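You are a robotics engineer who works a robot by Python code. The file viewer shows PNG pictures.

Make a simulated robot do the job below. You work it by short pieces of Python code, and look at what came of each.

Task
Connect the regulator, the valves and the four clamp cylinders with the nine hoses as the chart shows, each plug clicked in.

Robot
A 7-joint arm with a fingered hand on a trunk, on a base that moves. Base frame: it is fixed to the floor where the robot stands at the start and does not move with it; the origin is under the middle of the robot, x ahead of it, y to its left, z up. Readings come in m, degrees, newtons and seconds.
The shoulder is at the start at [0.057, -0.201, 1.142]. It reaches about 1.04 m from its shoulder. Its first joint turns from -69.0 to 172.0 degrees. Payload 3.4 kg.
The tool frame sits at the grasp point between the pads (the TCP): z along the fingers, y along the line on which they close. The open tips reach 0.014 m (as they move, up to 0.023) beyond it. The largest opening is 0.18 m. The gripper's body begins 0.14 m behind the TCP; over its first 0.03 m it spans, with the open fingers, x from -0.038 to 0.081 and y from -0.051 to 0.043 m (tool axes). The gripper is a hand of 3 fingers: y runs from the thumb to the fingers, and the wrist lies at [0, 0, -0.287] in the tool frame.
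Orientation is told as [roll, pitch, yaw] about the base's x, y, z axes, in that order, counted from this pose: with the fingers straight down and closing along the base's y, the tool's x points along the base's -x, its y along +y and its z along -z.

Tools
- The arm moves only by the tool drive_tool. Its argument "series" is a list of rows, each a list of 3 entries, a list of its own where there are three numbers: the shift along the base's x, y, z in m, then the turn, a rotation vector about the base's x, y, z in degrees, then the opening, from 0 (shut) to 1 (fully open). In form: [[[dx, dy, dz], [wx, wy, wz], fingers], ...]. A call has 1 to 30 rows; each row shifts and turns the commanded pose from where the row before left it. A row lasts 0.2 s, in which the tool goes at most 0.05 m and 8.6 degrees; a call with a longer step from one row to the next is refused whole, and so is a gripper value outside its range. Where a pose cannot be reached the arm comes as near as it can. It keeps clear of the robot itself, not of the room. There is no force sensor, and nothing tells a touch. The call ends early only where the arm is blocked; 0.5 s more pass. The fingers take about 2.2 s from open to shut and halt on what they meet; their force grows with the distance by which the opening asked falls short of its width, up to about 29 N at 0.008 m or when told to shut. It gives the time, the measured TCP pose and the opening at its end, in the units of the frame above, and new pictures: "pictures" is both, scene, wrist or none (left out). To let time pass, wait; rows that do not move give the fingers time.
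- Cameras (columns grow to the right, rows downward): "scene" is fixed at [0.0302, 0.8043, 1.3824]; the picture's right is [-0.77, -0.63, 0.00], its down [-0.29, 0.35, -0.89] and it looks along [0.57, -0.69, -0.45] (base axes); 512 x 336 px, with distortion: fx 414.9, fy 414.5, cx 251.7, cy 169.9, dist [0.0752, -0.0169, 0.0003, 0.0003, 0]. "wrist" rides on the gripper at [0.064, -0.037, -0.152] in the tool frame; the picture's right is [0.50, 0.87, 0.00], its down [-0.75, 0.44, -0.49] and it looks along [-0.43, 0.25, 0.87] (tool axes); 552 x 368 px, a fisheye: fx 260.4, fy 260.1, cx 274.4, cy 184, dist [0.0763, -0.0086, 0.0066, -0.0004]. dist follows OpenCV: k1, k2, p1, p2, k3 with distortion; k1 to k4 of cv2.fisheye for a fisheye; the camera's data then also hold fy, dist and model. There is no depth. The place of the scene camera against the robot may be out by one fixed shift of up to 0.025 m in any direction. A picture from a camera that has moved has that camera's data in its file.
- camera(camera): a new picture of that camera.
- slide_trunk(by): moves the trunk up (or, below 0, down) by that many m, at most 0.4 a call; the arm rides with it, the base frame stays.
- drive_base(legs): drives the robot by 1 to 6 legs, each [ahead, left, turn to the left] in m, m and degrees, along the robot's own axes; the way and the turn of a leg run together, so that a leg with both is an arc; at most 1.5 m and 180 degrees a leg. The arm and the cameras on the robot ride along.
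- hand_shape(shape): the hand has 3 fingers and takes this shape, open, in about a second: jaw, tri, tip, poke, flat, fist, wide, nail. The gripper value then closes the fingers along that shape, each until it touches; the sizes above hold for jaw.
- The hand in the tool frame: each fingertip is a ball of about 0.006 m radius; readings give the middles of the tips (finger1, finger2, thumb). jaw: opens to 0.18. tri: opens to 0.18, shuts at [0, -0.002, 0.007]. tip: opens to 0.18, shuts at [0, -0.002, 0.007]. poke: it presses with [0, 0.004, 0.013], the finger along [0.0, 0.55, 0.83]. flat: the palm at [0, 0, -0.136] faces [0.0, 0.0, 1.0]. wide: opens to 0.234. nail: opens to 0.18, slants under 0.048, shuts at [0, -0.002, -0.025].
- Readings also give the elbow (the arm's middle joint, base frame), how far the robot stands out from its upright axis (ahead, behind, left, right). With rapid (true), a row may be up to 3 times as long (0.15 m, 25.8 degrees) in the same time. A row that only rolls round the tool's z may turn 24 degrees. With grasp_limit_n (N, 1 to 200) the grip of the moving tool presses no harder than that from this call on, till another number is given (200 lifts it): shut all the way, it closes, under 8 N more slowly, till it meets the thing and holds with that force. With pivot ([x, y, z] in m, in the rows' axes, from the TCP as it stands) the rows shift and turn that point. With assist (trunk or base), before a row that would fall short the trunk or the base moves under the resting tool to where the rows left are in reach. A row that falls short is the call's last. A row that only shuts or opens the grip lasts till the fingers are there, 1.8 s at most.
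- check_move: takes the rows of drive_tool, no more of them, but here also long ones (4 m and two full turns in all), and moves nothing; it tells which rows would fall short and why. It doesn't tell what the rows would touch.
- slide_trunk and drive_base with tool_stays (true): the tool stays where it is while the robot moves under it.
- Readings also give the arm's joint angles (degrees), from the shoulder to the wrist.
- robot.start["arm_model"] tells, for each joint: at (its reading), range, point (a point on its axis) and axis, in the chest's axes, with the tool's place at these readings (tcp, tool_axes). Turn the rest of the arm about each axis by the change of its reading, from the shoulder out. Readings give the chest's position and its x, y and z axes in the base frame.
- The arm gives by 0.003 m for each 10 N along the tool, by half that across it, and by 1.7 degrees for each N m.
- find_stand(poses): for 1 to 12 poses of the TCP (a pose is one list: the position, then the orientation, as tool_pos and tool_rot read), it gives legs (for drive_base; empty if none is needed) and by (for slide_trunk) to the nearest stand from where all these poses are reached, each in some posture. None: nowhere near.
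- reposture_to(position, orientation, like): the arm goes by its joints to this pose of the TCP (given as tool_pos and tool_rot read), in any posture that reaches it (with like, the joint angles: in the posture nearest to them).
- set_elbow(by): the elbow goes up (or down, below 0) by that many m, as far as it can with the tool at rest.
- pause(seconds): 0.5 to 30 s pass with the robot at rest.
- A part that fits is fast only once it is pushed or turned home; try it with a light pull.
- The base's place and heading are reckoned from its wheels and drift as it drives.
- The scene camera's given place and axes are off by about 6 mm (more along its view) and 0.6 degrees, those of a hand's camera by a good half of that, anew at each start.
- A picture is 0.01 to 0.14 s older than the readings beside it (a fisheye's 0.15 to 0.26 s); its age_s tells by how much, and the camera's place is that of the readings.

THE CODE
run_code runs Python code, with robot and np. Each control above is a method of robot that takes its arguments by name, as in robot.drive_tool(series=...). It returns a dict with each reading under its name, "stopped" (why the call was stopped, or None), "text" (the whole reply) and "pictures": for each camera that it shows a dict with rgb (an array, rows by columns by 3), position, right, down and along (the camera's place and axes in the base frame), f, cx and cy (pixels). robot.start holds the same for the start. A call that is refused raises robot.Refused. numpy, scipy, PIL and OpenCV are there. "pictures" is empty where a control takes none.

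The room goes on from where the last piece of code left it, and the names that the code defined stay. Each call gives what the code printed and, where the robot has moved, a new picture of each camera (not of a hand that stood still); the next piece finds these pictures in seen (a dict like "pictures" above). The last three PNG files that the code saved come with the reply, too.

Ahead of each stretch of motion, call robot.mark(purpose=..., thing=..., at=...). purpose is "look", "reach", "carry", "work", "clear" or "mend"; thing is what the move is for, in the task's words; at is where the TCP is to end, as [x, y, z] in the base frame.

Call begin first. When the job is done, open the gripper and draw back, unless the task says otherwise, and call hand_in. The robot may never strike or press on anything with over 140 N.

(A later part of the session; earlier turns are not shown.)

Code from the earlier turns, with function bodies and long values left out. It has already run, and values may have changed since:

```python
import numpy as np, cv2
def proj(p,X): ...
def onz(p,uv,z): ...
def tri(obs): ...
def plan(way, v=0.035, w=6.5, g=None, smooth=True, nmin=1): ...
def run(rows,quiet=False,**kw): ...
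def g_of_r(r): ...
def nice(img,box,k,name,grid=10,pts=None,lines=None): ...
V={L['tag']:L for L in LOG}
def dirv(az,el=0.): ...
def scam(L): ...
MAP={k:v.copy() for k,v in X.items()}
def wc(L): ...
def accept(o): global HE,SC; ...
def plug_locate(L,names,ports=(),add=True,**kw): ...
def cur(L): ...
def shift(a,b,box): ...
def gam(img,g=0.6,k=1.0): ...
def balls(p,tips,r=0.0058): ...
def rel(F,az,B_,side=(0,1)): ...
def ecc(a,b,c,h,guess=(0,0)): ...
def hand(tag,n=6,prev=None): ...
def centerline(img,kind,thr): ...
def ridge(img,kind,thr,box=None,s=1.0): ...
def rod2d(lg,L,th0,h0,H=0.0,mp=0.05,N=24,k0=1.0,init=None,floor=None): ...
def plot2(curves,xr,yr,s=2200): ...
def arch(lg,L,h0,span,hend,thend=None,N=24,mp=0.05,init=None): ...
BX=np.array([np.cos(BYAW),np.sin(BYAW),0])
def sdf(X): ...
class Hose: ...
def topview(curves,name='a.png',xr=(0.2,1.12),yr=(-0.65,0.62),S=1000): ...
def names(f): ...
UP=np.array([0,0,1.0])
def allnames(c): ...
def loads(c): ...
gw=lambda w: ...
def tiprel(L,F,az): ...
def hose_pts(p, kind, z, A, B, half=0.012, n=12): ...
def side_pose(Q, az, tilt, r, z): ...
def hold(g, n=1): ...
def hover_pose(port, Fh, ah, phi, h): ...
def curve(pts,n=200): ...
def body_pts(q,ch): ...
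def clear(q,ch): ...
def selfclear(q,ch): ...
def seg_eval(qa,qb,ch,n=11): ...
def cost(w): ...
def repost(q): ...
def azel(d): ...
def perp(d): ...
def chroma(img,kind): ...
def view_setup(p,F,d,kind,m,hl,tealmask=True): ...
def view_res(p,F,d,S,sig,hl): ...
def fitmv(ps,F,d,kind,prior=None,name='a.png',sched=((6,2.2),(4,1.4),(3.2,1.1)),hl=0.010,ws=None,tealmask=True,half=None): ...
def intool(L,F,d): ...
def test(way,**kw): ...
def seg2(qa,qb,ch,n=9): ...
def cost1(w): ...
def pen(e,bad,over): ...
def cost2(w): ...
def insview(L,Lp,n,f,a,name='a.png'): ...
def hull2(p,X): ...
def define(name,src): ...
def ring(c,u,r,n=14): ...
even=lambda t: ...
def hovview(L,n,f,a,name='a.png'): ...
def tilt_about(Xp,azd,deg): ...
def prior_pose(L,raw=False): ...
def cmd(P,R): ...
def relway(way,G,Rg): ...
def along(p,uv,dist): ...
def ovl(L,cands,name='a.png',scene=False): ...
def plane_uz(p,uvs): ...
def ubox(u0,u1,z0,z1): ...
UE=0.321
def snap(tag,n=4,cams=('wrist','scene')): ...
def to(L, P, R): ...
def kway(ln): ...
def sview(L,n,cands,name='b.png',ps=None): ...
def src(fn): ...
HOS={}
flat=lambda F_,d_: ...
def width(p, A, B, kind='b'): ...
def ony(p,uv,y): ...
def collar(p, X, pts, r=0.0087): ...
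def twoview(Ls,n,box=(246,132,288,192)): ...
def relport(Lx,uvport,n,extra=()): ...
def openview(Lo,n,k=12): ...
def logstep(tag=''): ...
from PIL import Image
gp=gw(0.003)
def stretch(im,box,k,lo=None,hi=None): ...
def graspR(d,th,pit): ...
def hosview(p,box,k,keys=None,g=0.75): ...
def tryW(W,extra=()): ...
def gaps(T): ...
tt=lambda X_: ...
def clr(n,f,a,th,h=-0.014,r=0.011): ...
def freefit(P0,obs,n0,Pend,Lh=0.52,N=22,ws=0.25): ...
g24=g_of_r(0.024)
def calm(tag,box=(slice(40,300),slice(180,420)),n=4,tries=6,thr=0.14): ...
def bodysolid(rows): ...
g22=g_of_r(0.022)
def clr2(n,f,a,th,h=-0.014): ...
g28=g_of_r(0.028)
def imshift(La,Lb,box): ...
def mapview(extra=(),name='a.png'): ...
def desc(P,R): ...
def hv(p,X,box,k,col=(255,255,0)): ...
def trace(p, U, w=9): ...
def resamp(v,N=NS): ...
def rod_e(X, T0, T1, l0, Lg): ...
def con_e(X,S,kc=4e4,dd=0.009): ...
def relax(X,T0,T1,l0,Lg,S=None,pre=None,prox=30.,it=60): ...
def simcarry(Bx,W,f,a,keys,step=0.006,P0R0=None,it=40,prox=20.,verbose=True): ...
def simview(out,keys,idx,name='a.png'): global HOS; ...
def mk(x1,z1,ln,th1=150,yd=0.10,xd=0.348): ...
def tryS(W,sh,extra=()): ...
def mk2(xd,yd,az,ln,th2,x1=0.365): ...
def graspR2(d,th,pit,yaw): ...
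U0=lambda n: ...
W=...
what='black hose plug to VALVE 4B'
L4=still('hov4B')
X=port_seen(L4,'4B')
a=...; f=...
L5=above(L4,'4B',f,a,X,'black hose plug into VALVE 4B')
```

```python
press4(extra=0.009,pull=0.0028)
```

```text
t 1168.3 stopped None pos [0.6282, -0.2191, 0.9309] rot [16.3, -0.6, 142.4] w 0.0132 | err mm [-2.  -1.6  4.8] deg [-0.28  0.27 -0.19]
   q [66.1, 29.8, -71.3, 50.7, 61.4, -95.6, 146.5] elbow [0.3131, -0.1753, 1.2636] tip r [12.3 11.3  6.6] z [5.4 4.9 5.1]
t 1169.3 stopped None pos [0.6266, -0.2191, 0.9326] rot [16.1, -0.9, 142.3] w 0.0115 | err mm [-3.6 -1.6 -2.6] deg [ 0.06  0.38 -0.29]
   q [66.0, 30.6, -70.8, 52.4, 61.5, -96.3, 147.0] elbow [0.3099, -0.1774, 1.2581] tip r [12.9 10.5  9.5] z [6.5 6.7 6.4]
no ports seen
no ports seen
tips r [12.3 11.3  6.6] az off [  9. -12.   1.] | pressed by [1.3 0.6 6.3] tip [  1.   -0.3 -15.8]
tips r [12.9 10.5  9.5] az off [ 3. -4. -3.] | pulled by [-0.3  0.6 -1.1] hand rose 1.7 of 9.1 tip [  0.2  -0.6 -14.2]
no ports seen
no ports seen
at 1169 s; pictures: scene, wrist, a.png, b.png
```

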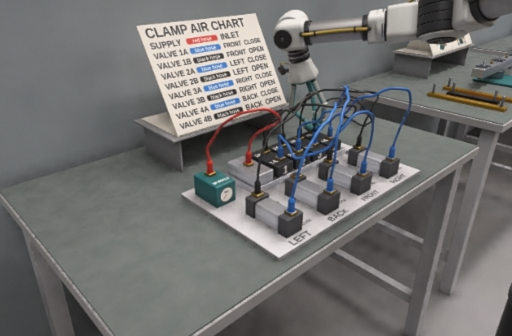

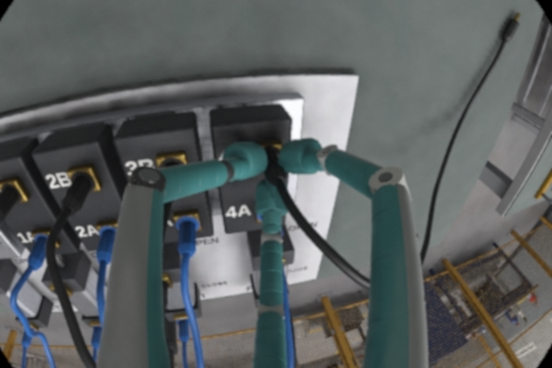

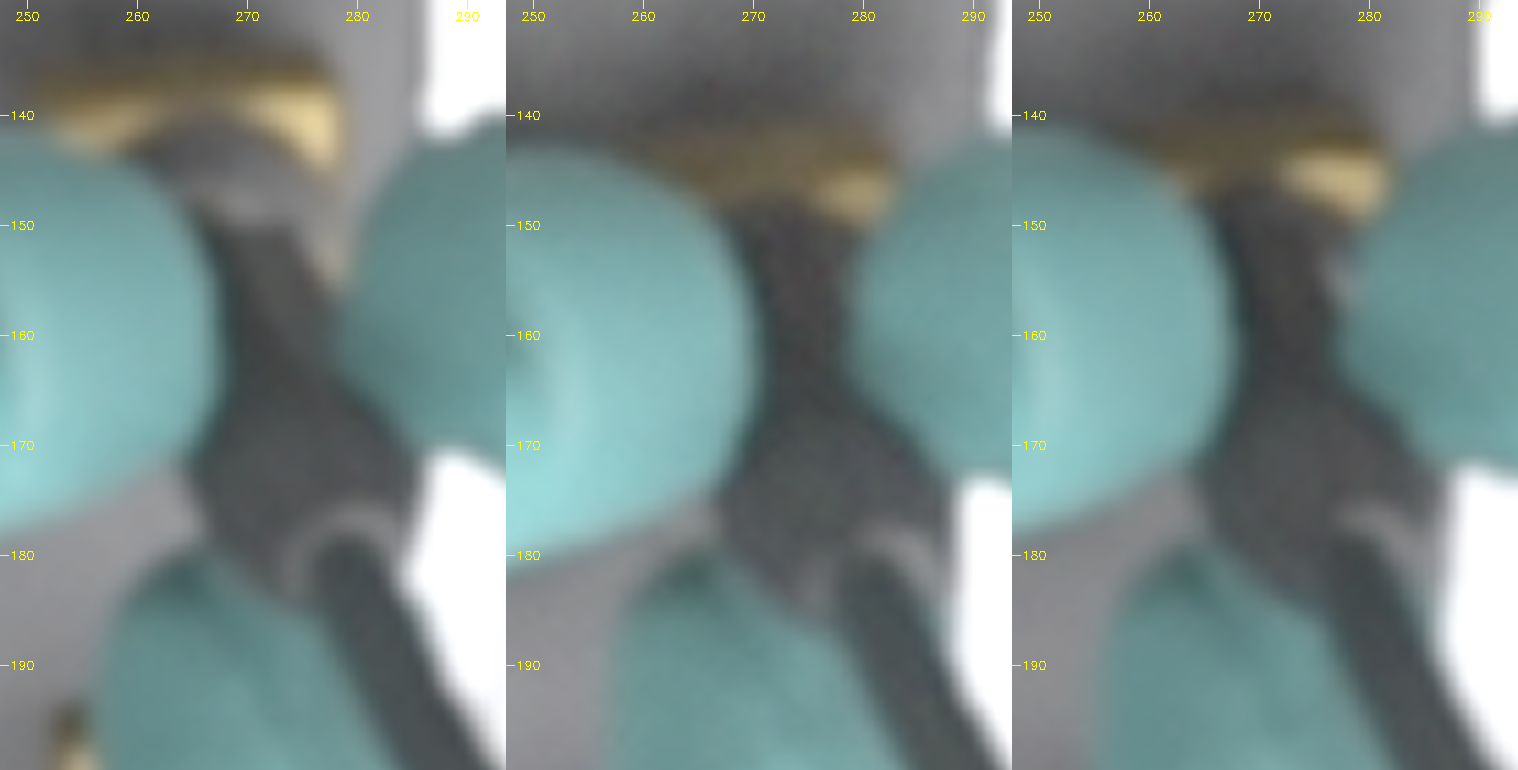

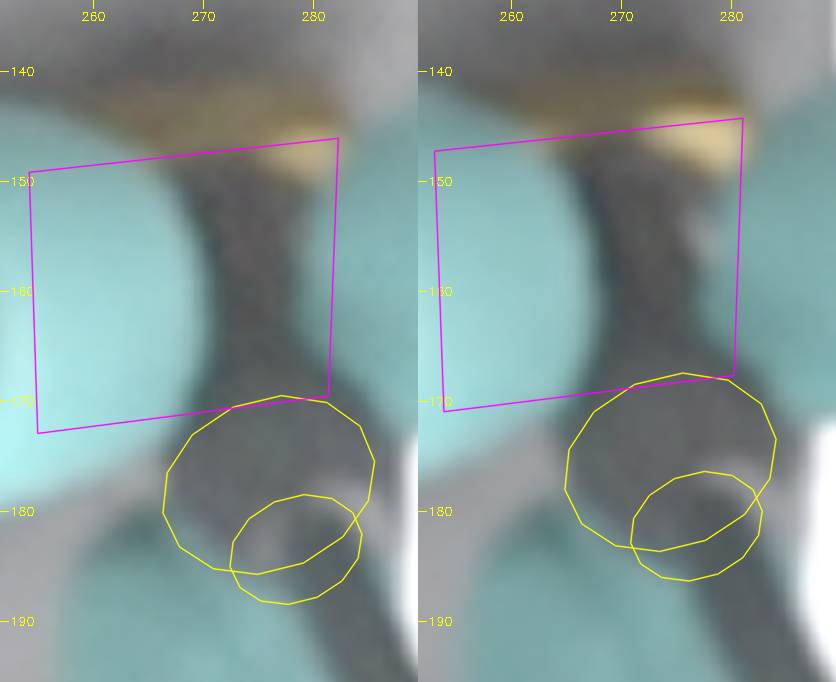

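```python
La=INS['LL']; pullmore(3.2); Lb=INS['LL']
print('port',imshift(La,Lb,(215,100,305,140)),'plug',imshift(La,Lb,(268,170,292,190)))
```

```text
t 1170.0 stopped None pos [0.6275, -0.2205, 0.9317] rot [16.1, -0.9, 142.3] w 0.0131 | err mm [-2.7 -3.  -6.7] deg [ 0.06  0.38 -0.29]
   q [67.0, 31.3, -73.0, 53.4, 63.4, -96.0, 147.9] elbow [0.311, -0.1847, 1.265] tip r [12.9 11.8 10.5] z [6.5 7.4 6.2]
tips r [12.9 11.8 10.5] az off [ 3. -2.  2.] | pulled by [ 0.6 -0.8 -5.2] hand rose -0.9 of 3.2
port [-0.05 -0.38] plug [-0.12 -0.4 ]
at 1170 s; pictures: scene, wrist, a.png
```

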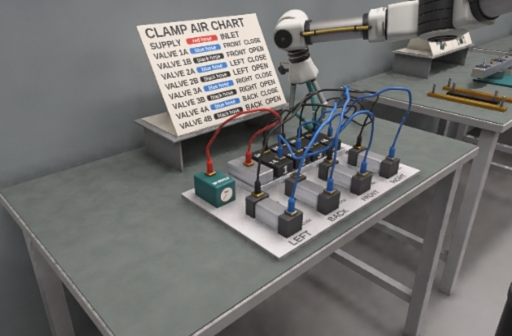

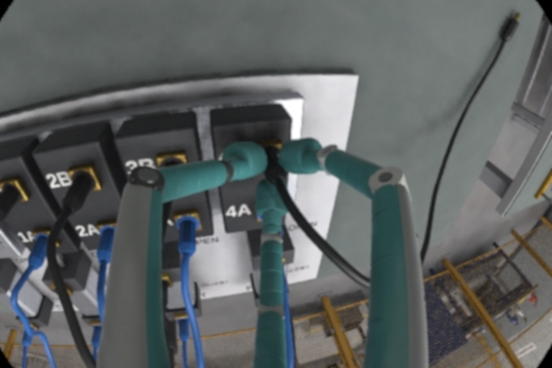

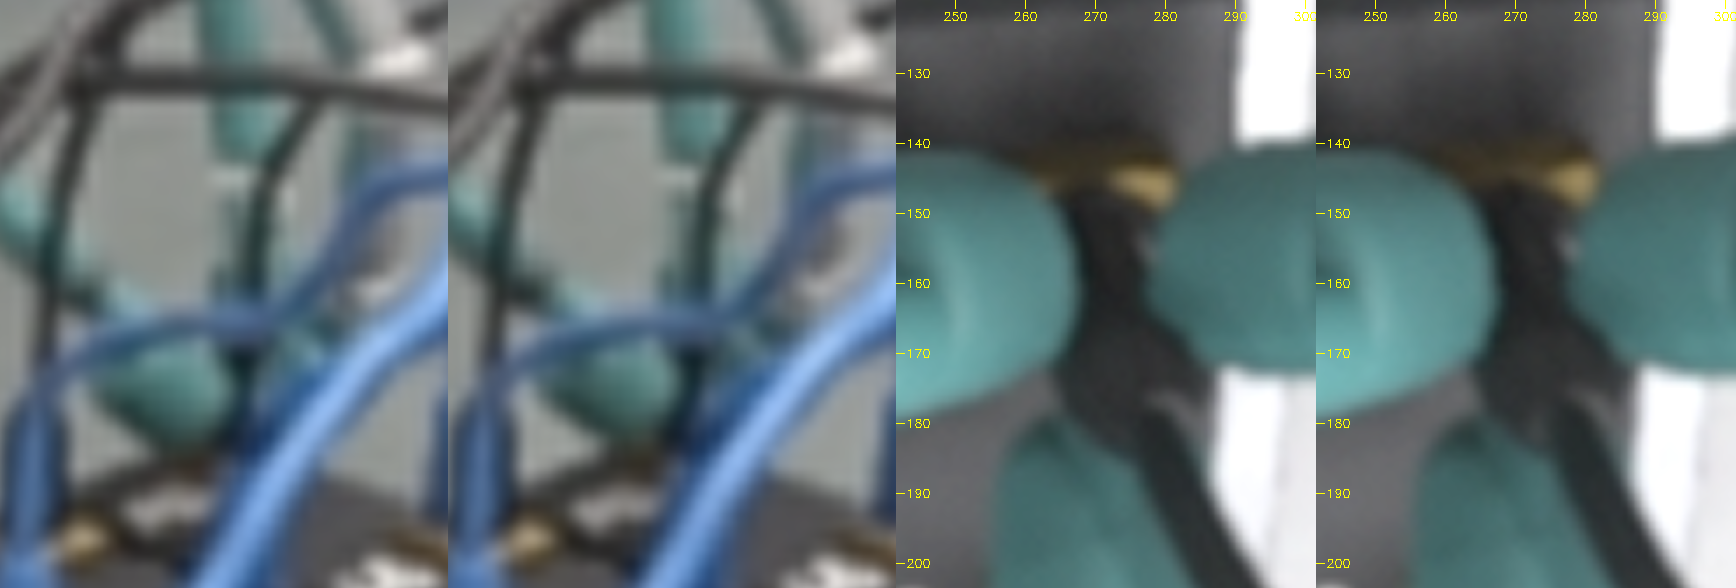

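```python
letgo('k'); L7=calm('o4B'); seatview([L7],'4B',INS['X'],name='b.png',g=0.45)
pw=wc(L7); ps=scam2(L7)
Image.fromarray(np.hstack([nice(gam(pw['rgb'],0.7,1.1),(250,0,550,300),3,None,20),cv2.copyMakeBorder(nice(gam(ps['rgb'],0.7,1.15),(290,70,400,160),9,None,10),0,90,0,0,cv2.BORDER_CONSTANT)])).save('a.png')
```

```text
t 1171.6 stopped None pos [0.6279, -0.2188, 0.9307] rot [16.1, -0.9, 142.3] w 0.0325 | err mm [-2.3 -1.3 -2.5] deg [ 0.06  0.38 -0.29]
   q [66.9, 30.8, -73.1, 52.3, 63.3, -95.5, 147.4] elbow [0.3102, -0.1824, 1.2639] tip r [22.3 22.1 21.6] z [6.3 7.  6.4]
calm 0 0.14
no ports seen
cap shift [ 0.43 -0.29] rms 0.21
at 1172 s; pictures: scene, wrist, b.png, a.png
```

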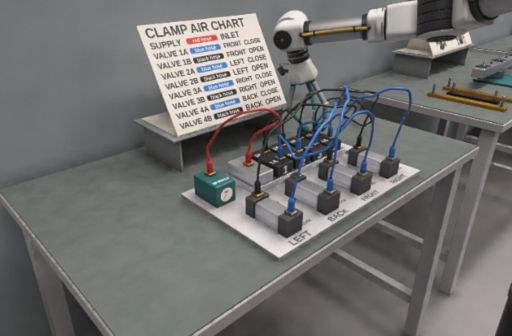

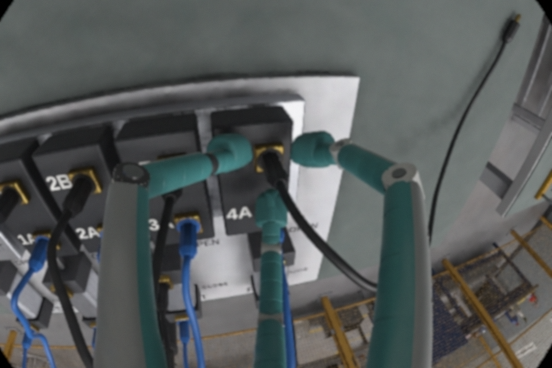

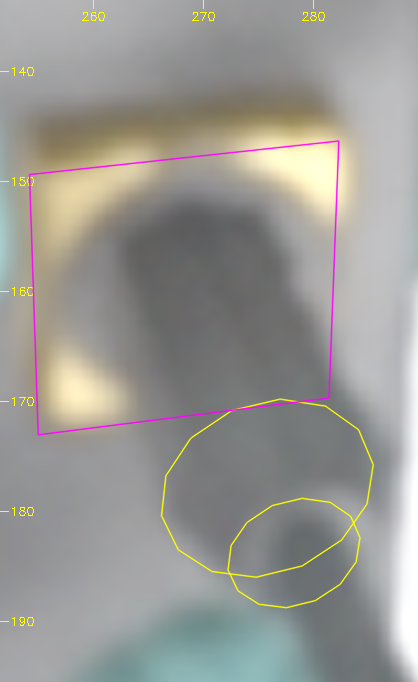

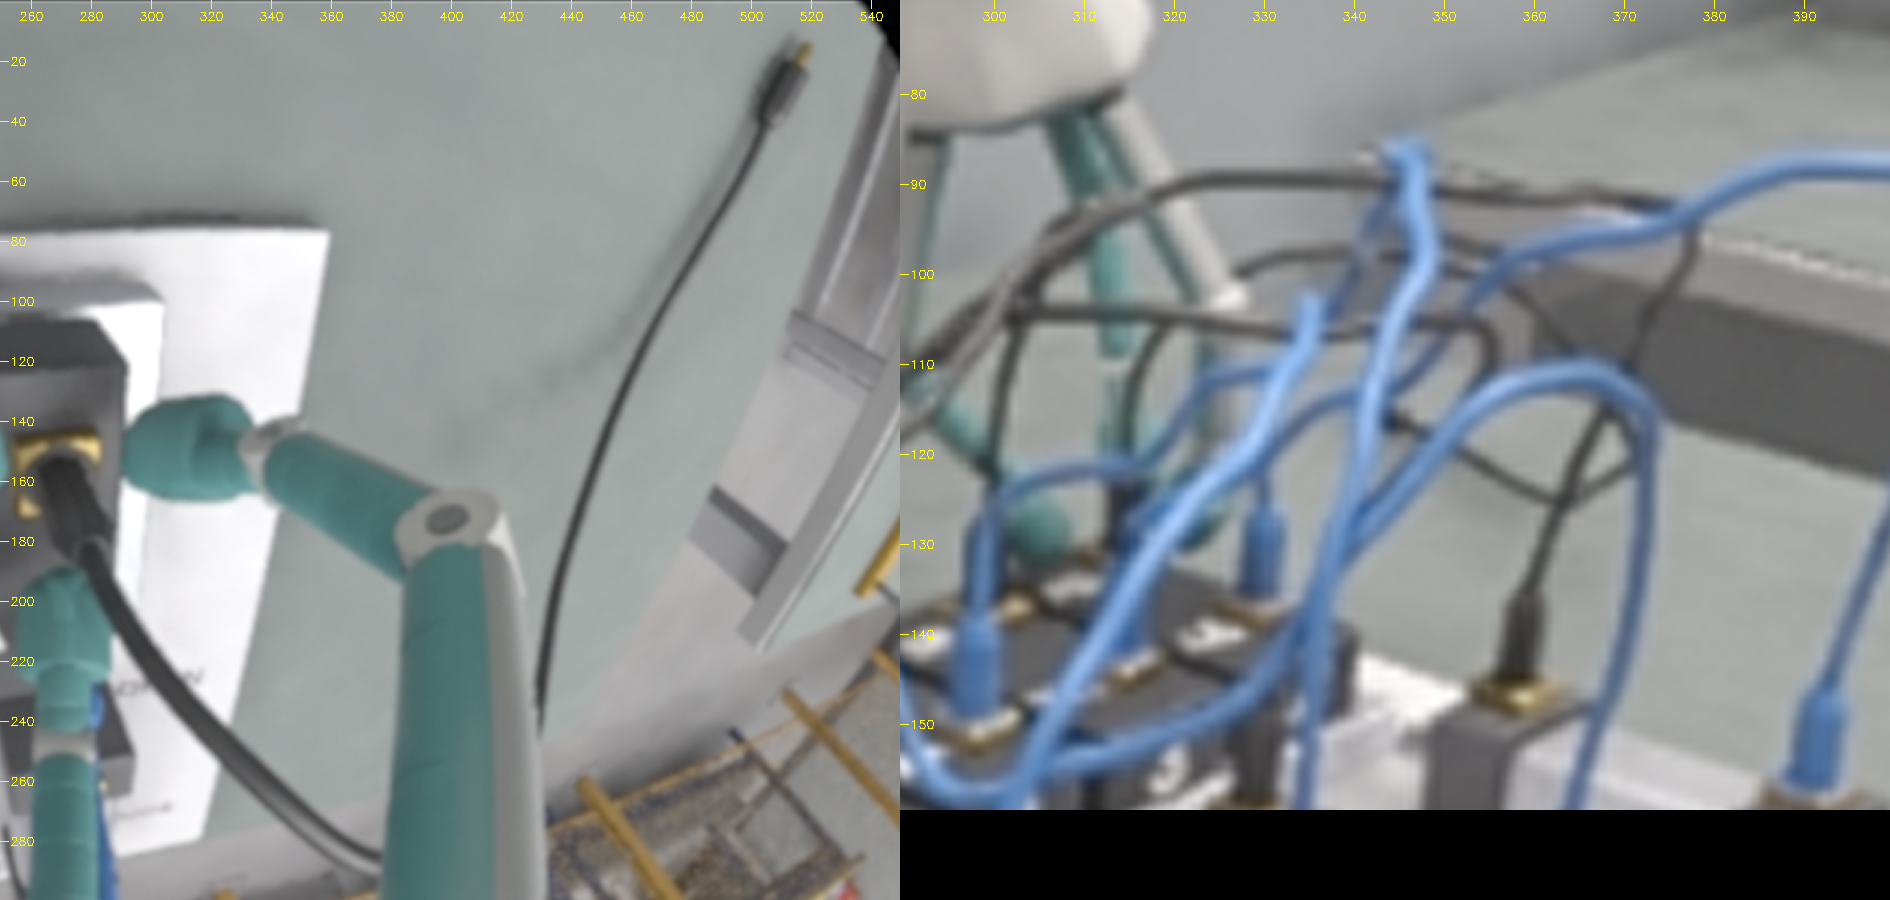

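```python
Ew=[(281,190),(292,212),(310,235),(330,256),(350,274),(372,287),(429,242),(431,220),(436,195),(444,165),(455,135),(467,110),(480,85),(495,60)]
Es=[(315,120),(315,112),(319,106),(328,99.5),(335,98),(352,99),(357,102),(363,107),(368,115),(370,121),(364,125),(358,123),(351,119.5),(344,116)]
Pe=onz(pw,(505,41),0.8515)[0]; print(Pe.round(4),onz(pw,(514,22),0.8525)[0].round(4))
P0=[U0('4B'),(0.62,-0.22,1.0),(0.58,-0.27,1.02),(0.53,-0.34,0.99),(0.52,-0.42,0.92),(0.56,-0.48,0.86),Pe]
XK=freefit(P0,[(pw,Ew),(ps,Es)],'4B',Pe,N=26); s=np.r_[0,np.cumsum(np.linalg.norm(np.diff(XK,axis=0),axis=1))]; print(np.c_[XK,s].round(3))
Image.fromarray(np.hstack([hv(pw,XK,(250,0,550,300),3),cv2.copyMakeBorder(hv(ps,XK,(290,70,400,160),9),0,90,0,0,cv2.BORDER_CONSTANT)])).save('a.png')
```

```text
[ 0.6912 -0.5437  0.8515] [ 0.7169 -0.5547  0.8525]
len 0.527 cost 10.7
[[ 0.627 -0.217  0.941  0.   ]
 [ 0.628 -0.216  0.961  0.02 ]
 [ 0.624 -0.22   0.98   0.04 ]
 [ 0.615 -0.23   0.995  0.06 ]
 [ 0.601 -0.241  1.005  0.08 ]
 [ 0.587 -0.254  1.009  0.1  ]
 [ 0.575 -0.27   1.009  0.121]
 [ 0.565 -0.288  1.005  0.141]
 [ 0.557 -0.305  0.998  0.161]
 [ 0.551 -0.321  0.988  0.181]
 [ 0.545 -0.337  0.976  0.202]
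 [ 0.54  -0.351  0.963  0.222]
 [ 0.537 -0.365  0.948  0.242]
 [ 0.535 -0.379  0.934  0.263]
 [ 0.536 -0.394  0.92   0.283]
 [ 0.539 -0.409  0.907  0.303]
 [ 0.545 -0.424  0.894  0.324]
 [ 0.553 -0.439  0.883  0.344]
 [ 0.563 -0.453  0.873  0.364]
 [ 0.575 -0.467  0.864  0.384]
 [ 0.589 -0.481  0.858  0.405]
 [ 0.604 -0.494  0.853  0.425]
 [ 0.62  -0.505  0.85   0.445]
 [ 0.637 -0.516  0.849  0.466]
 [ 0.655 -0.527  0.849  0.486]
 [ 0.673 -0.536  0.85   0.506]
 [ 0.692 -0.543  0.85   0.527]]
at 1172 s; pictures: a.png
```

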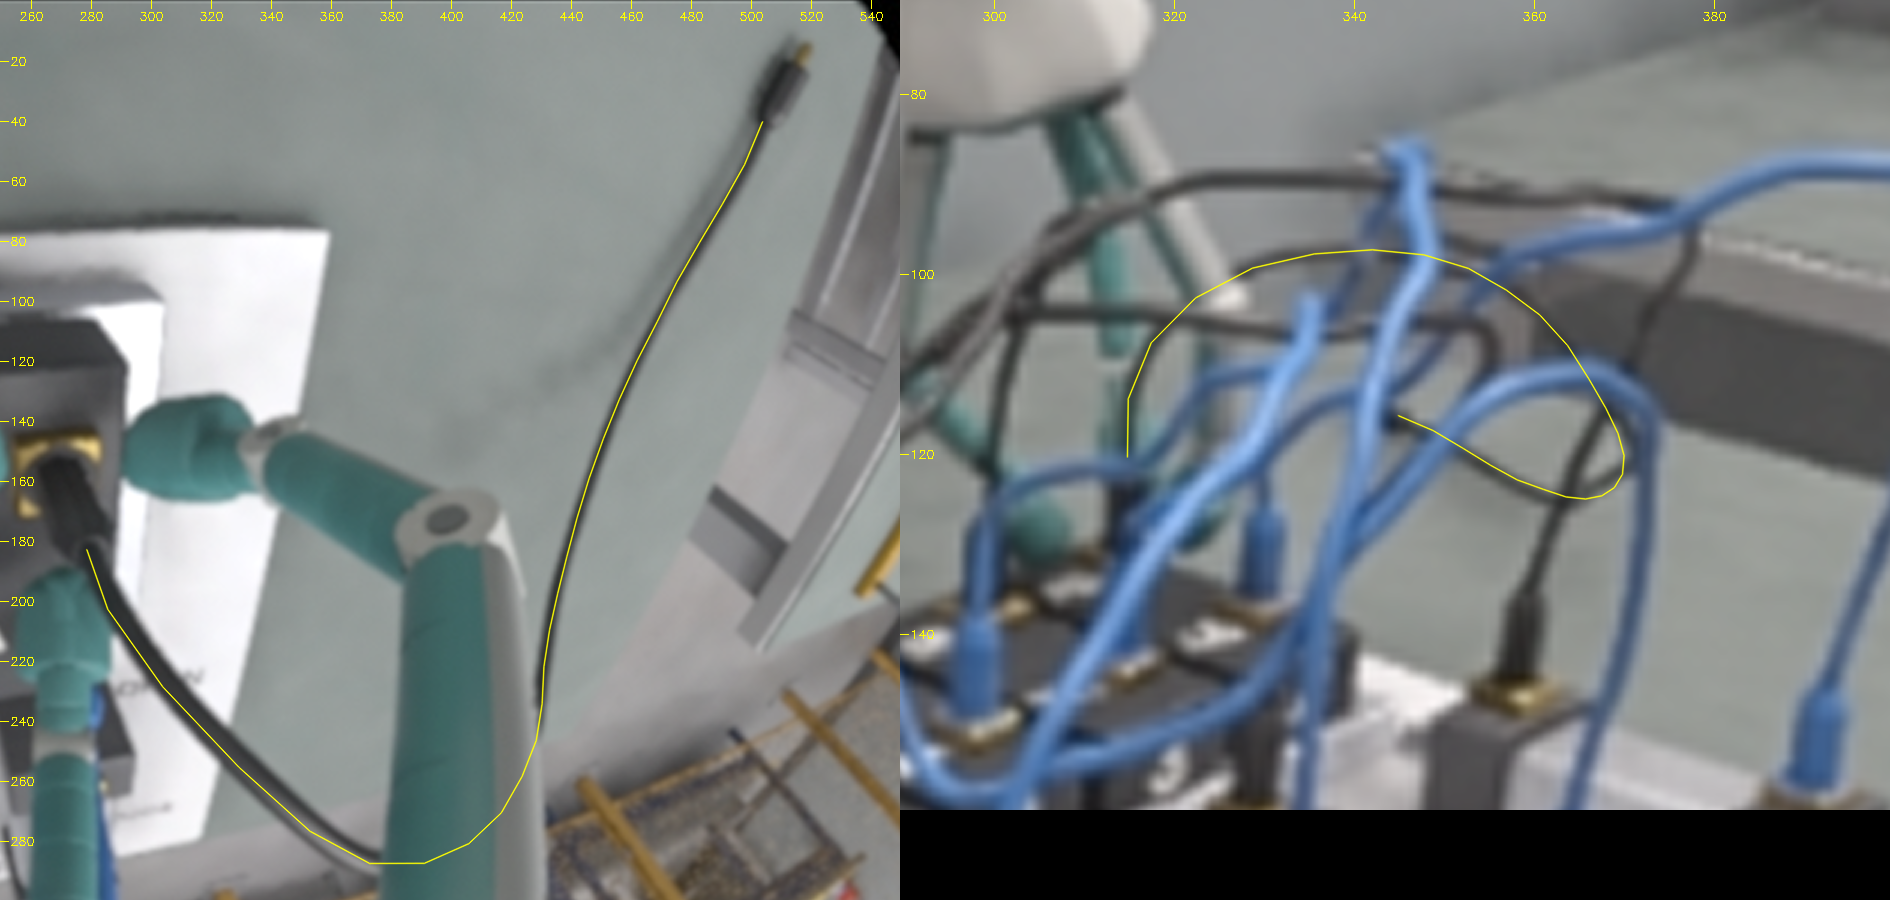

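```python
HOS['B']=XK; Pt,Rt=cur(L7)
for ln in (0,3,6,9):
    print(ln,tryW([(Pt+[0.003,0.0,0.1],Rt),((0.645,-0.31,1.04),thR(100,-25,10)),((0.61,-0.44,0.985),thR(150,-35,ln+3)),((0.582,-0.474,0.905),thR(165,-38,ln)),((0.578,-0.472,0.862),thR(165,-38,ln))])[:150])
W=[(Pt+[0.003,0.0,0.1],Rt),((0.645,-0.31,1.04),thR(100,-25,10)),((0.61,-0.44,0.985),thR(150,-35,9)),((0.582,-0.474,0.905),thR(165,-38,6))]
way=[cmd(np.array(P,float),R)+(g22,) for P,R in W]; rows=prep(way,box=3,v=0.04); print(bodysolid(rows))
```

```text
0 would fall short: row 4, 5 (row 4: the arm is stretched; short by 0.057 m and 10.0 degrees; the last pose is in reach with the trunk moved by -0.15 m;
3 would fall short: row 4, 5 (row 4: the arm is stretched; short by 0.011 m and 2.0 degrees; the last pose is in reach with the trunk moved by -0.05 m; 
6 every row is in reach fingertips at the last pose, as now bent (base frame): [[0.591, -0.464, 0.852], [0.581, -0.501, 0.853], [0.554, -0.474, 0.849]]
9 every row is in reach fingertips at the last pose, as now bent (base frame): [[0.591, -0.464, 0.852], [0.581, -0.501, 0.854], [0.555, -0.474, 0.848]]
20 every row is in reach
fingertips at the last pose, as now bent (base frame): [[0.595, -0.466, 0.895], [0.585, -0.503, 0.896], [0.558, -0.476, 0.892]]
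hose  [ 8  9 10  7 13 18 20 27 38 42 46 47 45 45 47 53 56 50 33 21 18]
solid [  9  15  35  67  94 108 110 113 117 119 122 127 135 143 143 134 118  94  68  51  45]
body  [ 46  51  65  89 111 125 135 137 136 137 138 136 133 131 131 129 116 100  84  75  72]
[ 76  76  76  82  96 109 118 127 137 147 155 163 170 180 194 210 226 217 190 173 167]
at 1172 s; pictures: scene, wrist
```

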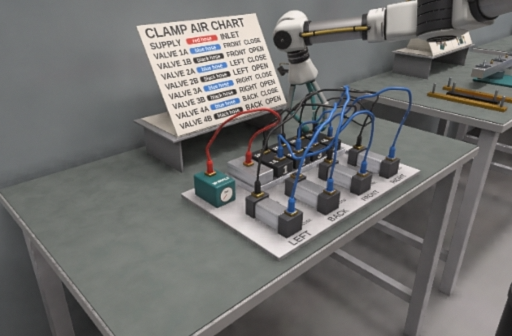

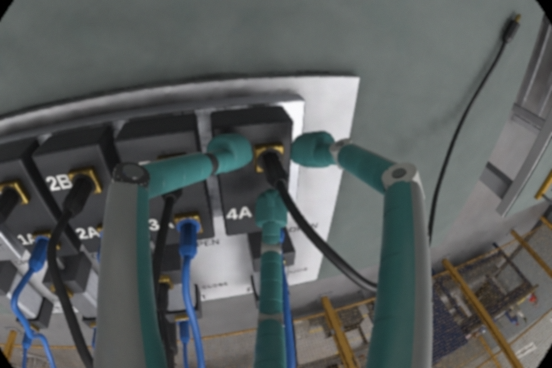

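```python
W[-1]=((0.580,-0.473,0.905),thR(165,-38,8))
way=[cmd(np.array(P,float),R)+(g22,) for P,R in W]; rows=plan2(way,box=3,v=0.04); assert robot.check_move(series=rows)['text'].startswith('every')
robot.mark(purpose='reach',thing='free end of the black hose from VALVE 4B',at=way[-1][0].round(3).tolist())
run(rows); print(spiral())
L8=calm('fe6'); pw=wc(L8); ps=scam2(L8)
Image.fromarray(np.hstack([hv(pw,XK,(150,0,450,300),3),cv2.copyMakeBorder(hv(ps,XK,(290,70,400,160),9),0,90,0,0,cv2.BORDER_CONSTANT)])).save('a.png')
```

```text
t 1176.3 stopped None pos [0.5783, -0.4792, 0.8999] rot [7.5, -3.2, -105.0] w 0.0325 | err mm [-1.5 -1.  -3.9] deg [-0.11 -0.1   0.12]
   q [60.5, 53.7, -70.0, 47.9, 75.4, -68.2, 8.5] elbow [0.2144, -0.3042, 1.2788] tip r [22.3 22.1 21.6] z [6.3 7.  6.4]
tips r [22.3 22.1 21.6] az off [-2. -2. -1.]
calm 0 0.02
cap shift [-0.27 -0.07] rms 0.21
at 1176 s; pictures: scene, wrist, a.png
```

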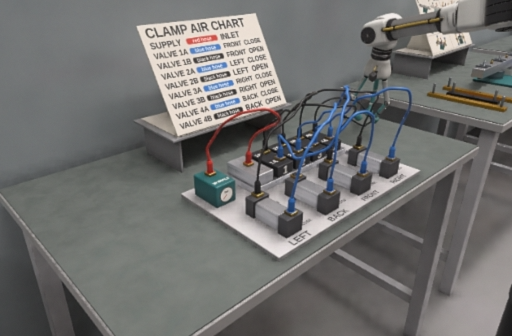

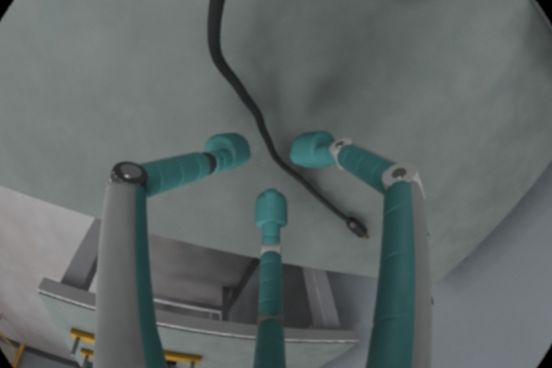

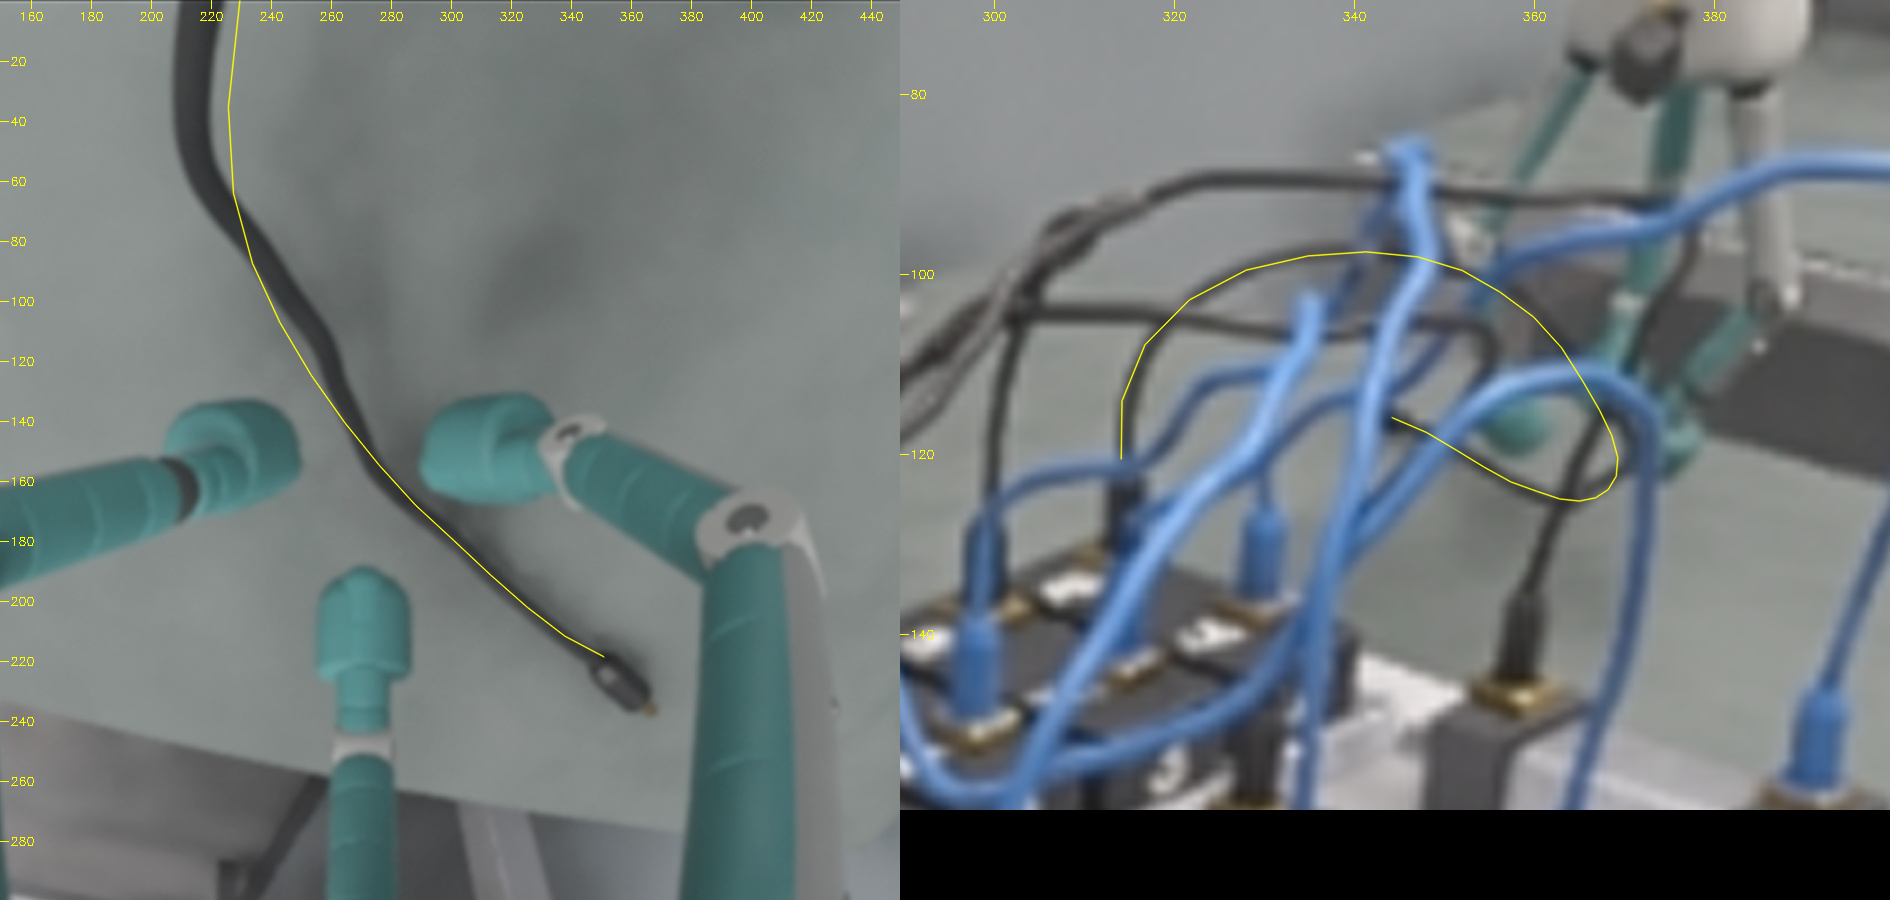

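```python
E2=[(217,5),(214,25),(214,45),(219,61),(230,77),(242,93),(253,106),(259,117),(264,131),(270,146),(275,156),(288,169),(301,180),(318,196),(334,210),(345,219)]
Pe=onz(pw,(347,220.5),0.8515)[0]; print(Pe.round(4))
XK=freefit(XK,[(wc(L7),Ew),(scam(L7),Es),(pw,E2)],'4B',Pe,N=34,ws=0.3); s=np.r_[0,np.cumsum(np.linalg.norm(np.diff(XK,axis=0),axis=1))]; T=np.gradient(XK,axis=0)
print(np.c_[XK,s,np.degrees(np.arctan2(T[:,1],T[:,0])),proj(pw,XK)][18:].round(4))
```

```text
[ 0.6877 -0.545   0.8515]
len 0.528 cost 10.1
[[  0.5302  -0.3934   0.9212   0.2823 -86.8709 213.0737  30.462 ]
 [  0.5321  -0.4052   0.9114   0.2977 -66.8939 214.7376  54.3271]
 [  0.5395  -0.4152   0.9022   0.3132 -51.3481 227.0467  73.1489]
 [  0.548   -0.4251   0.8937   0.3287 -46.7221 239.1952  89.7132]
 [  0.5574  -0.4342   0.8854   0.3443 -48.9392 251.3526 103.2657]
 [  0.5653  -0.4449   0.8777   0.3596 -57.1391 259.0133 117.0229]
 [  0.572   -0.4568   0.8706   0.3751 -59.8684 263.848  130.5477]
 [  0.5792  -0.4689   0.8641   0.3905 -57.5704 268.5481 142.9807]
 [  0.5872  -0.4808   0.8587   0.4059 -48.9555 273.9588 154.6766]
 [  0.598   -0.4906   0.8542   0.4211 -38.3419 282.6109 164.236 ]
 [  0.6104  -0.4991   0.8515   0.4364 -33.3863 292.7643 173.1622]
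 [  0.6233  -0.5072   0.8498   0.4517 -33.0813 302.9443 181.7324]
 [  0.636   -0.5158   0.8488   0.467  -33.4109 312.1298 190.4457]
 [  0.6488  -0.5241   0.8485   0.4823 -31.6489 321.057  198.7876]
 [  0.662   -0.5318   0.8488   0.4976 -30.1367 329.99   206.644 ]
 [  0.6753  -0.5394   0.8494   0.5129 -26.6945 338.5325 214.0648]
 [  0.6893  -0.5455   0.8503   0.5282 -23.5992 347.7129 220.2894]]
at 1176 s; pictures: none, as the robot has not moved
```

```python
HOS['B']=XK
Hs=np.array([0.5765,-0.4645,0.8665]); Rp=thR(154,-38,7); Pp=Hs+dirv(214)*0.002-Rp[:,2]*0.002
way=[to(L8,Pp+UP*0.014,Rp)+(g_of_r(0.020),),to(L8,Pp,Rp)+(g_of_r(0.018),)]
rows=plan(way,v=0.016); print(np.array(pathclear(rows,allh(()))).T,robot.check_move(series=rows)['text'][:30])
robot.mark(purpose='reach',thing='free end of the black hose from VALVE 4B',at=way[-1][0].round(3).tolist())
run(rows); print(spiral())
run(hold(gp,4),grasp_limit_n=4); print(spiral())
L9=snap('pin11',n=2); Image.fromarray(np.hstack([nice(gam(V[k]['wrist']['rgb'],0.6,1.1),(225,115,325,215),6,None,10) for k in ('pin11','pin5')])).save('a.png')
```

```text
[[19 13  5  1  2]
 [44 39 31 21 13]] every row is in reach
fingerti
t 1178.4 stopped None pos [0.5715, -0.4714, 0.8683] rot [6.8, -1.7, -116.1] w 0.024 | err mm [-4.  -1.  -3.7] deg [-0.34  0.04  0.01]
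   q [59.7, 51.3, -72.2, 44.0, 77.4, -66.0, 18.4] elbow [0.2223, -0.2925, 1.2698] tip r [17.9 18.9 18.6] z [7.5 7.4 7.2]
tips r [17.9 18.9 18.6] az off [-1.  3. -1.]
t 1180.1 stopped None pos [0.5714, -0.4716, 0.8684] rot [6.8, -1.7, -116.1] w 0.0001 | err mm [-4.1 -1.2 -3.6] deg [-0.34  0.04  0.01]
   q [59.7, 51.3, -72.2, 44.0, 77.4, -66.0, 18.4] elbow [0.2218, -0.2937, 1.2687] tip r [9.1 7.1 6.4] z [8.9 8.3 6.7]
tips r [9.1 7.1 6.4] az off [ 8.  8. -1.]
at 1180 s; pictures: scene, wrist, a.png
```

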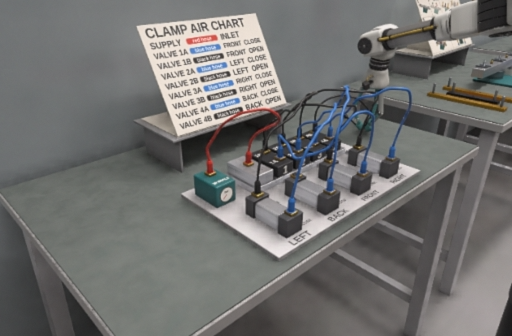

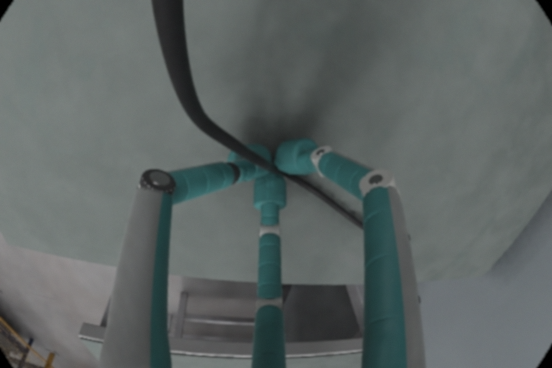

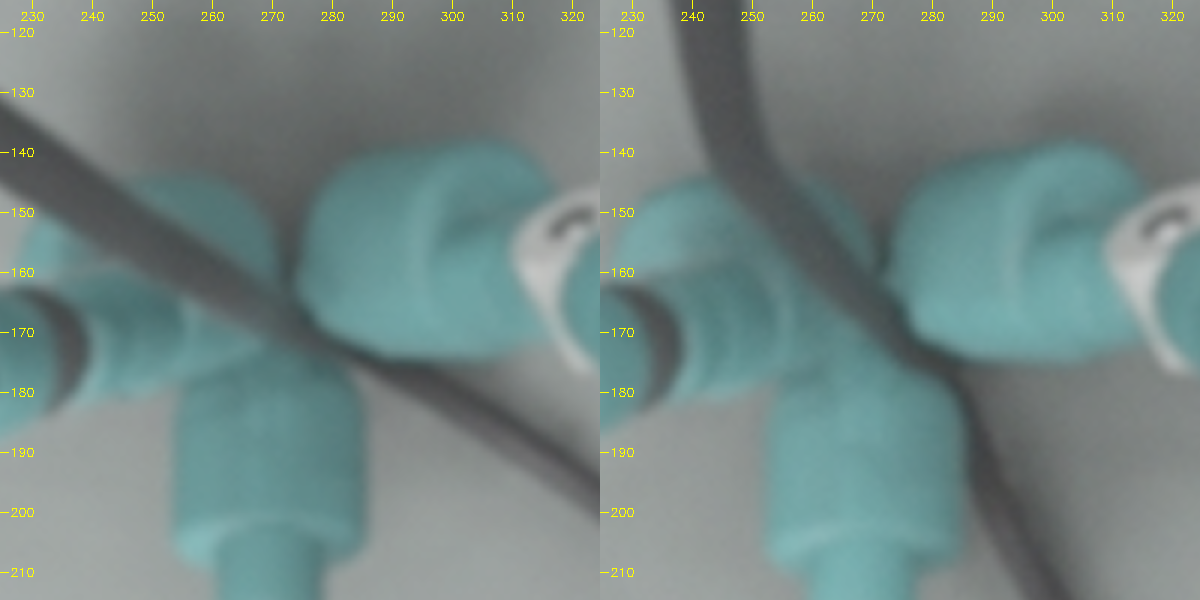

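```python
HOS.pop('B',None)
W=[((0.556,-0.463,0.922),thR(148,-38,5)),((0.48,-0.44,1.0),thR(125)),((0.39,-0.38,1.036),thR(98)),((0.318,-0.315,1.028),thR(76)),((0.300,-0.292,0.97),thR(68)),((0.306,-0.287,0.90),thR(66))]
way=[cmd(np.array(P,float),R)+(gp,) for P,R in W]; rows=prep(way,box=4,v=0.034); assert robot.check_move(series=rows)['text'].startswith('every')
robot.mark(purpose='carry',thing='free end of the black hose, to hang its plug over the edge',at=way[-1][0].round(3).tolist())
run(rows); print(spiral()); L10=snap('sw6',n=2)
```

```text
20 every row is in reach
fingertips at the last pose, as now bent (base frame): [[0.308, -0.302, 0.887], [0.295, -0.294, 0.887], [0.305, -0.289, 0.889]]
hose  [214 214 215 217 210 204 196 188 178 167 156 135 115  95  77  63  54  50  49  49  50]
solid [ 14  18  29  46  69  94 115 134 149 161 168 173 173 157 139 119  95  71  52  40  36]
body  [153 154 158 162 169 178 187 193 193 189 184 177 161 141 121 102  84  71  63  60  59]
t 1185.1 stopped None pos [0.3006, -0.2939, 0.8965] rot [0.1, -0.3, 156.3] w 0.0001 | err mm [-4.9 -1.3 -2.3] deg [0.03 0.32 0.21]
   q [43.5, 91.7, -80.9, 123.8, 68.0, -59.3, 151.9] elbow [0.0068, -0.3946, 1.3797] tip r [9.  7.4 5.4] z [8.3 9.6 6.3]
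tips r [9.  7.4 5.4] az off [-4. 20. -1.]
at 1186 s; pictures: scene, wrist
```

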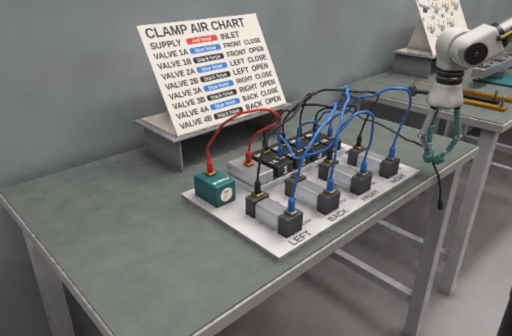

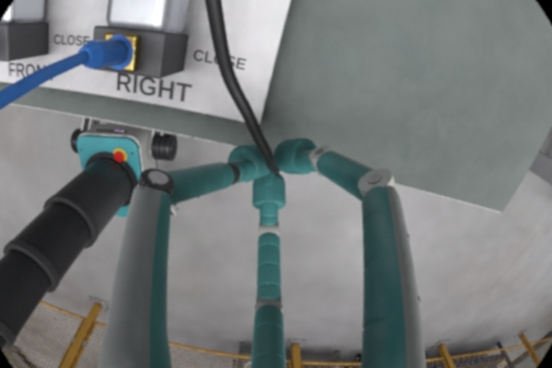

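```python
P_,R_=cmd(np.array([0.307,-0.287,0.888]),thR(68))
robot.mark(purpose='clear',thing='free end of the black hose',at=P_.round(3).tolist())
run(plan([(P_,R_,g28)],v=0.006)+hold(g28,2),grasp_limit_n=14); print(spiral())
L11=calm('rel6'); pw=wc(L11); ps=scam2(L11)
Image.fromarray(np.hstack([nice(gam(pw['rgb'],0.7,1.1),(170,0,380,225),4,None,20),nice(gam(ps['rgb'],0.7,1.15),(340,90,490,240),6,None,10)])).save('a.png')
```

```text
t 1187.1 stopped None pos [0.3046, -0.2959, 0.8855] rot [0.0, -0.5, 157.9] w 0.0437 | err mm [-1.9 -3.3 -1.3] deg [ 0.19  0.46 -0.19]
   q [42.8, 90.4, -81.3, 122.1, 67.4, -58.3, 150.2] elbow [0.0122, -0.3954, 1.3757] tip r [28.7 28.1 28.3] z [6.8 6.9 6.8]
tips r [28.7 28.1 28.3] az off [2. 2. 0.]
calm 2 0.03
cap shift [-0.79  0.01] rms 0.19
at 1194 s; pictures: scene, wrist, a.png
```

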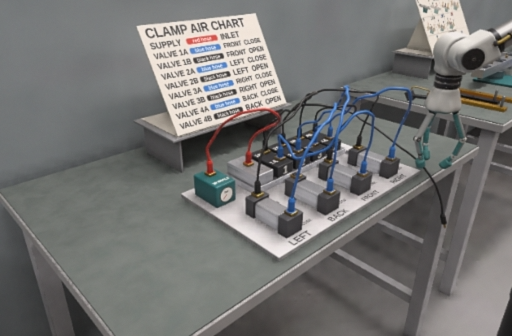

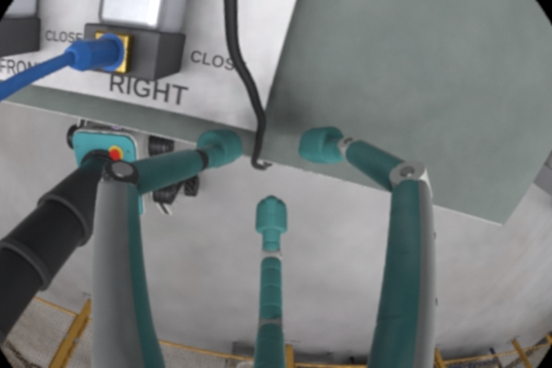

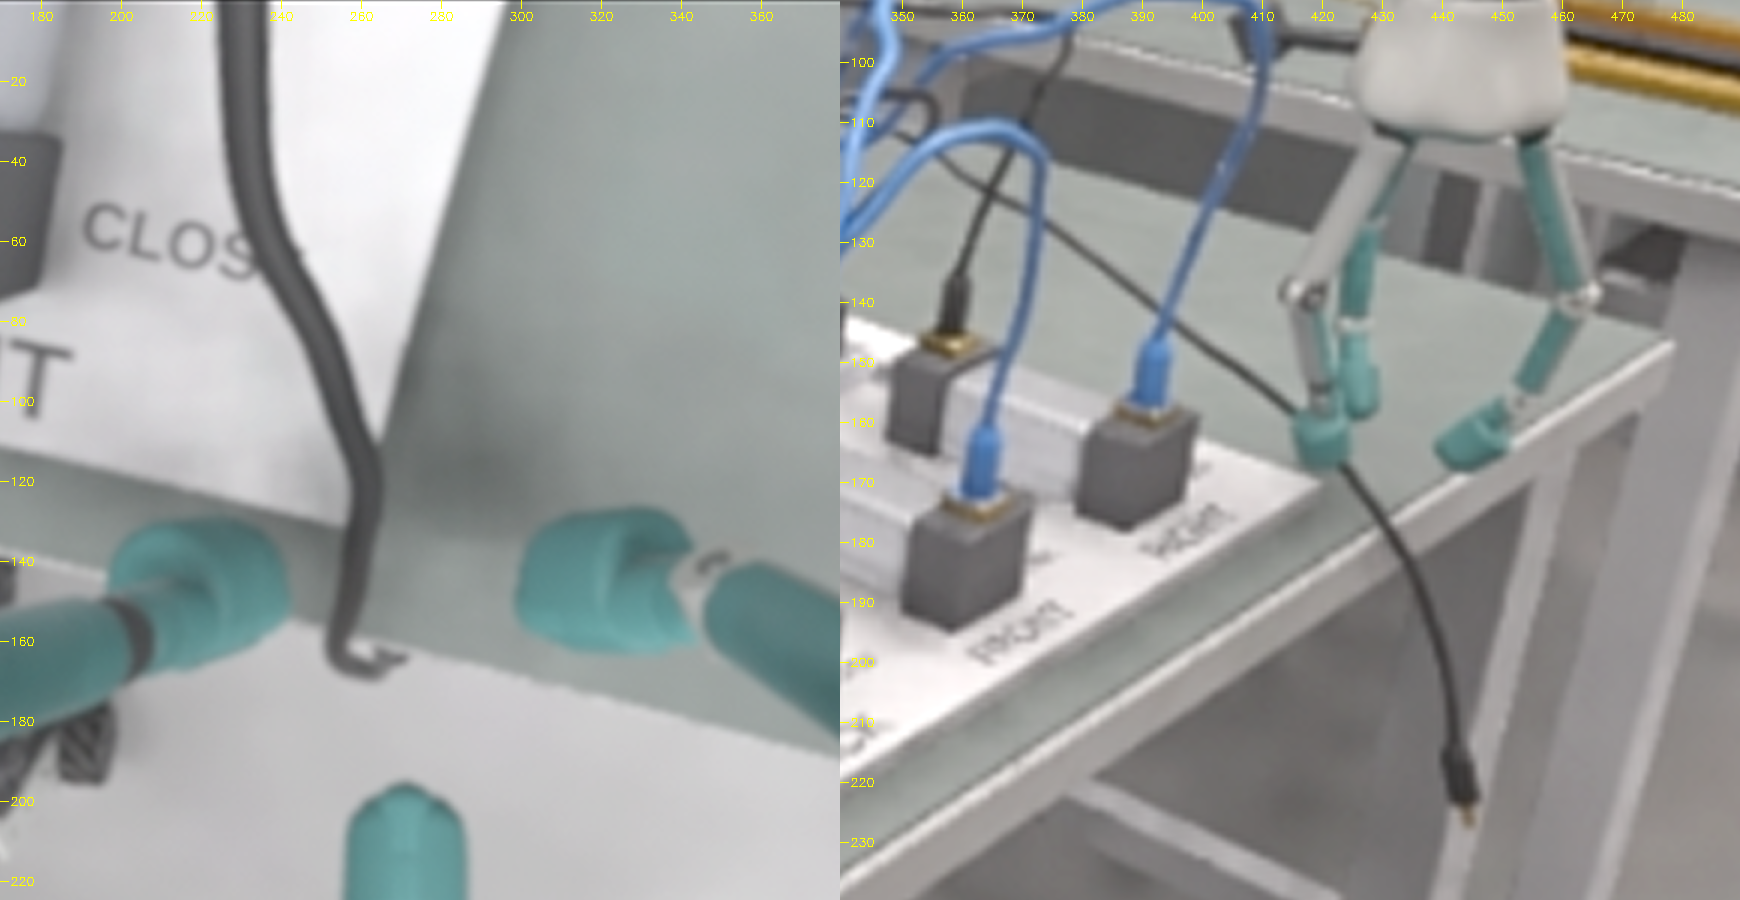

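```python
Rr,e2=tri([(pw,(264.5,165)),(ps,(442.2,213))]); F0,e1=tri([(pw,(267.5,163)),(ps,(443.6,222.5))]); print(Rr.round(4),e2,F0.round(4),e1,'edge dist',UE-Rr@BX)
Es=[(360,119),(372,126),(385,136),(400,147),(414,157),(424,168),(431,177),(436,187),(440,199),(442,210)]
M=match3(pw,[(230,10),(232,45),(242,72),(254,96),(261,118),(259,140),(254,158),(257,166)],ps,Es); print(M.round(4))
d=(F0-Rr)/np.linalg.norm(F0-Rr); print(azel(d)); d=np.array([-0.3,0.0,-1]); d/=np.linalg.norm(d); F=Rr+d*0.029
HOS['B']=np.vstack([M[:7,:3],(Rr+M[6,:3])/2+[-0.008,0,0.004],Rr])
Rg=graspR(d,173,21); Pg=encl_pose(F,d,Rg,0.0155); print(Pg.round(3),azel(Rg[:,2]),fclear(Pg,Rg,0.018))
W=[((0.272,-0.284,0.888),thR(76)),((0.232,-0.285,0.868),thR(130)),(Pg+[0.002,0,0.10],thR(166)),(Pg-d*0.052,Rg)]
way=[cmd(np.array(P,float),R)+(g,) for (P,R),g in zip(W,(g28,g28,g28,g24))]
rows=prep(way,box=3,v=0.03); print(bodysolid(rows))
```

```text
[ 0.2424 -0.2866  0.7409] [array([-0.2, -0.6]), array([ 0.3, -0.1])] [ 0.2331 -0.2906  0.7117] [array([-0.4, -1.2]), array([ 0.7, -0.1])] edge dist 0.04308276519575838
[[ 0.3974 -0.2598  0.9195  0.0693]
 [ 0.3822 -0.2611  0.9121  0.1478]
 [ 0.3691 -0.266   0.9031  0.0262]
 [ 0.3555 -0.2729  0.8932  0.0893]
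 [ 0.3406 -0.2781  0.8831  0.0641]
 [ 0.3203 -0.2783  0.8675  0.0717]
 [ 0.2988 -0.2757  0.8511  0.0133]
 [ 0.2824 -0.2786  0.831   0.0179]]
(np.float64(-156.83455696018152), np.float64(-70.96112144950061))
[ 0.238 -0.286  0.734] (np.float64(-32.25461267466675), np.float64(-85.10203712203847)) 0.012051893883179064
17 every row is in reach
fingertips at the last pose, as now bent (base frame): [[0.267, -0.272, 0.774], [0.261, -0.32, 0.776], [0.222, -0.291, 0.771]]
hose  [11 14 20 25 26 24 22 21 20 19 17 15 13 12  6  5  9 10]
solid [23 25 30 28 26 23 20 19 20 20 18 14 11  6  0 -1 -2 -3]
body  [57 58 52 44 39 36 38 45 55 66 77 87 97 98 84 69 57 53]
[119 121 125 129 126 124 123 125 129 133 132 125 117 108  91  74  60  56]
at 1194 s; pictures: scene, wrist
```

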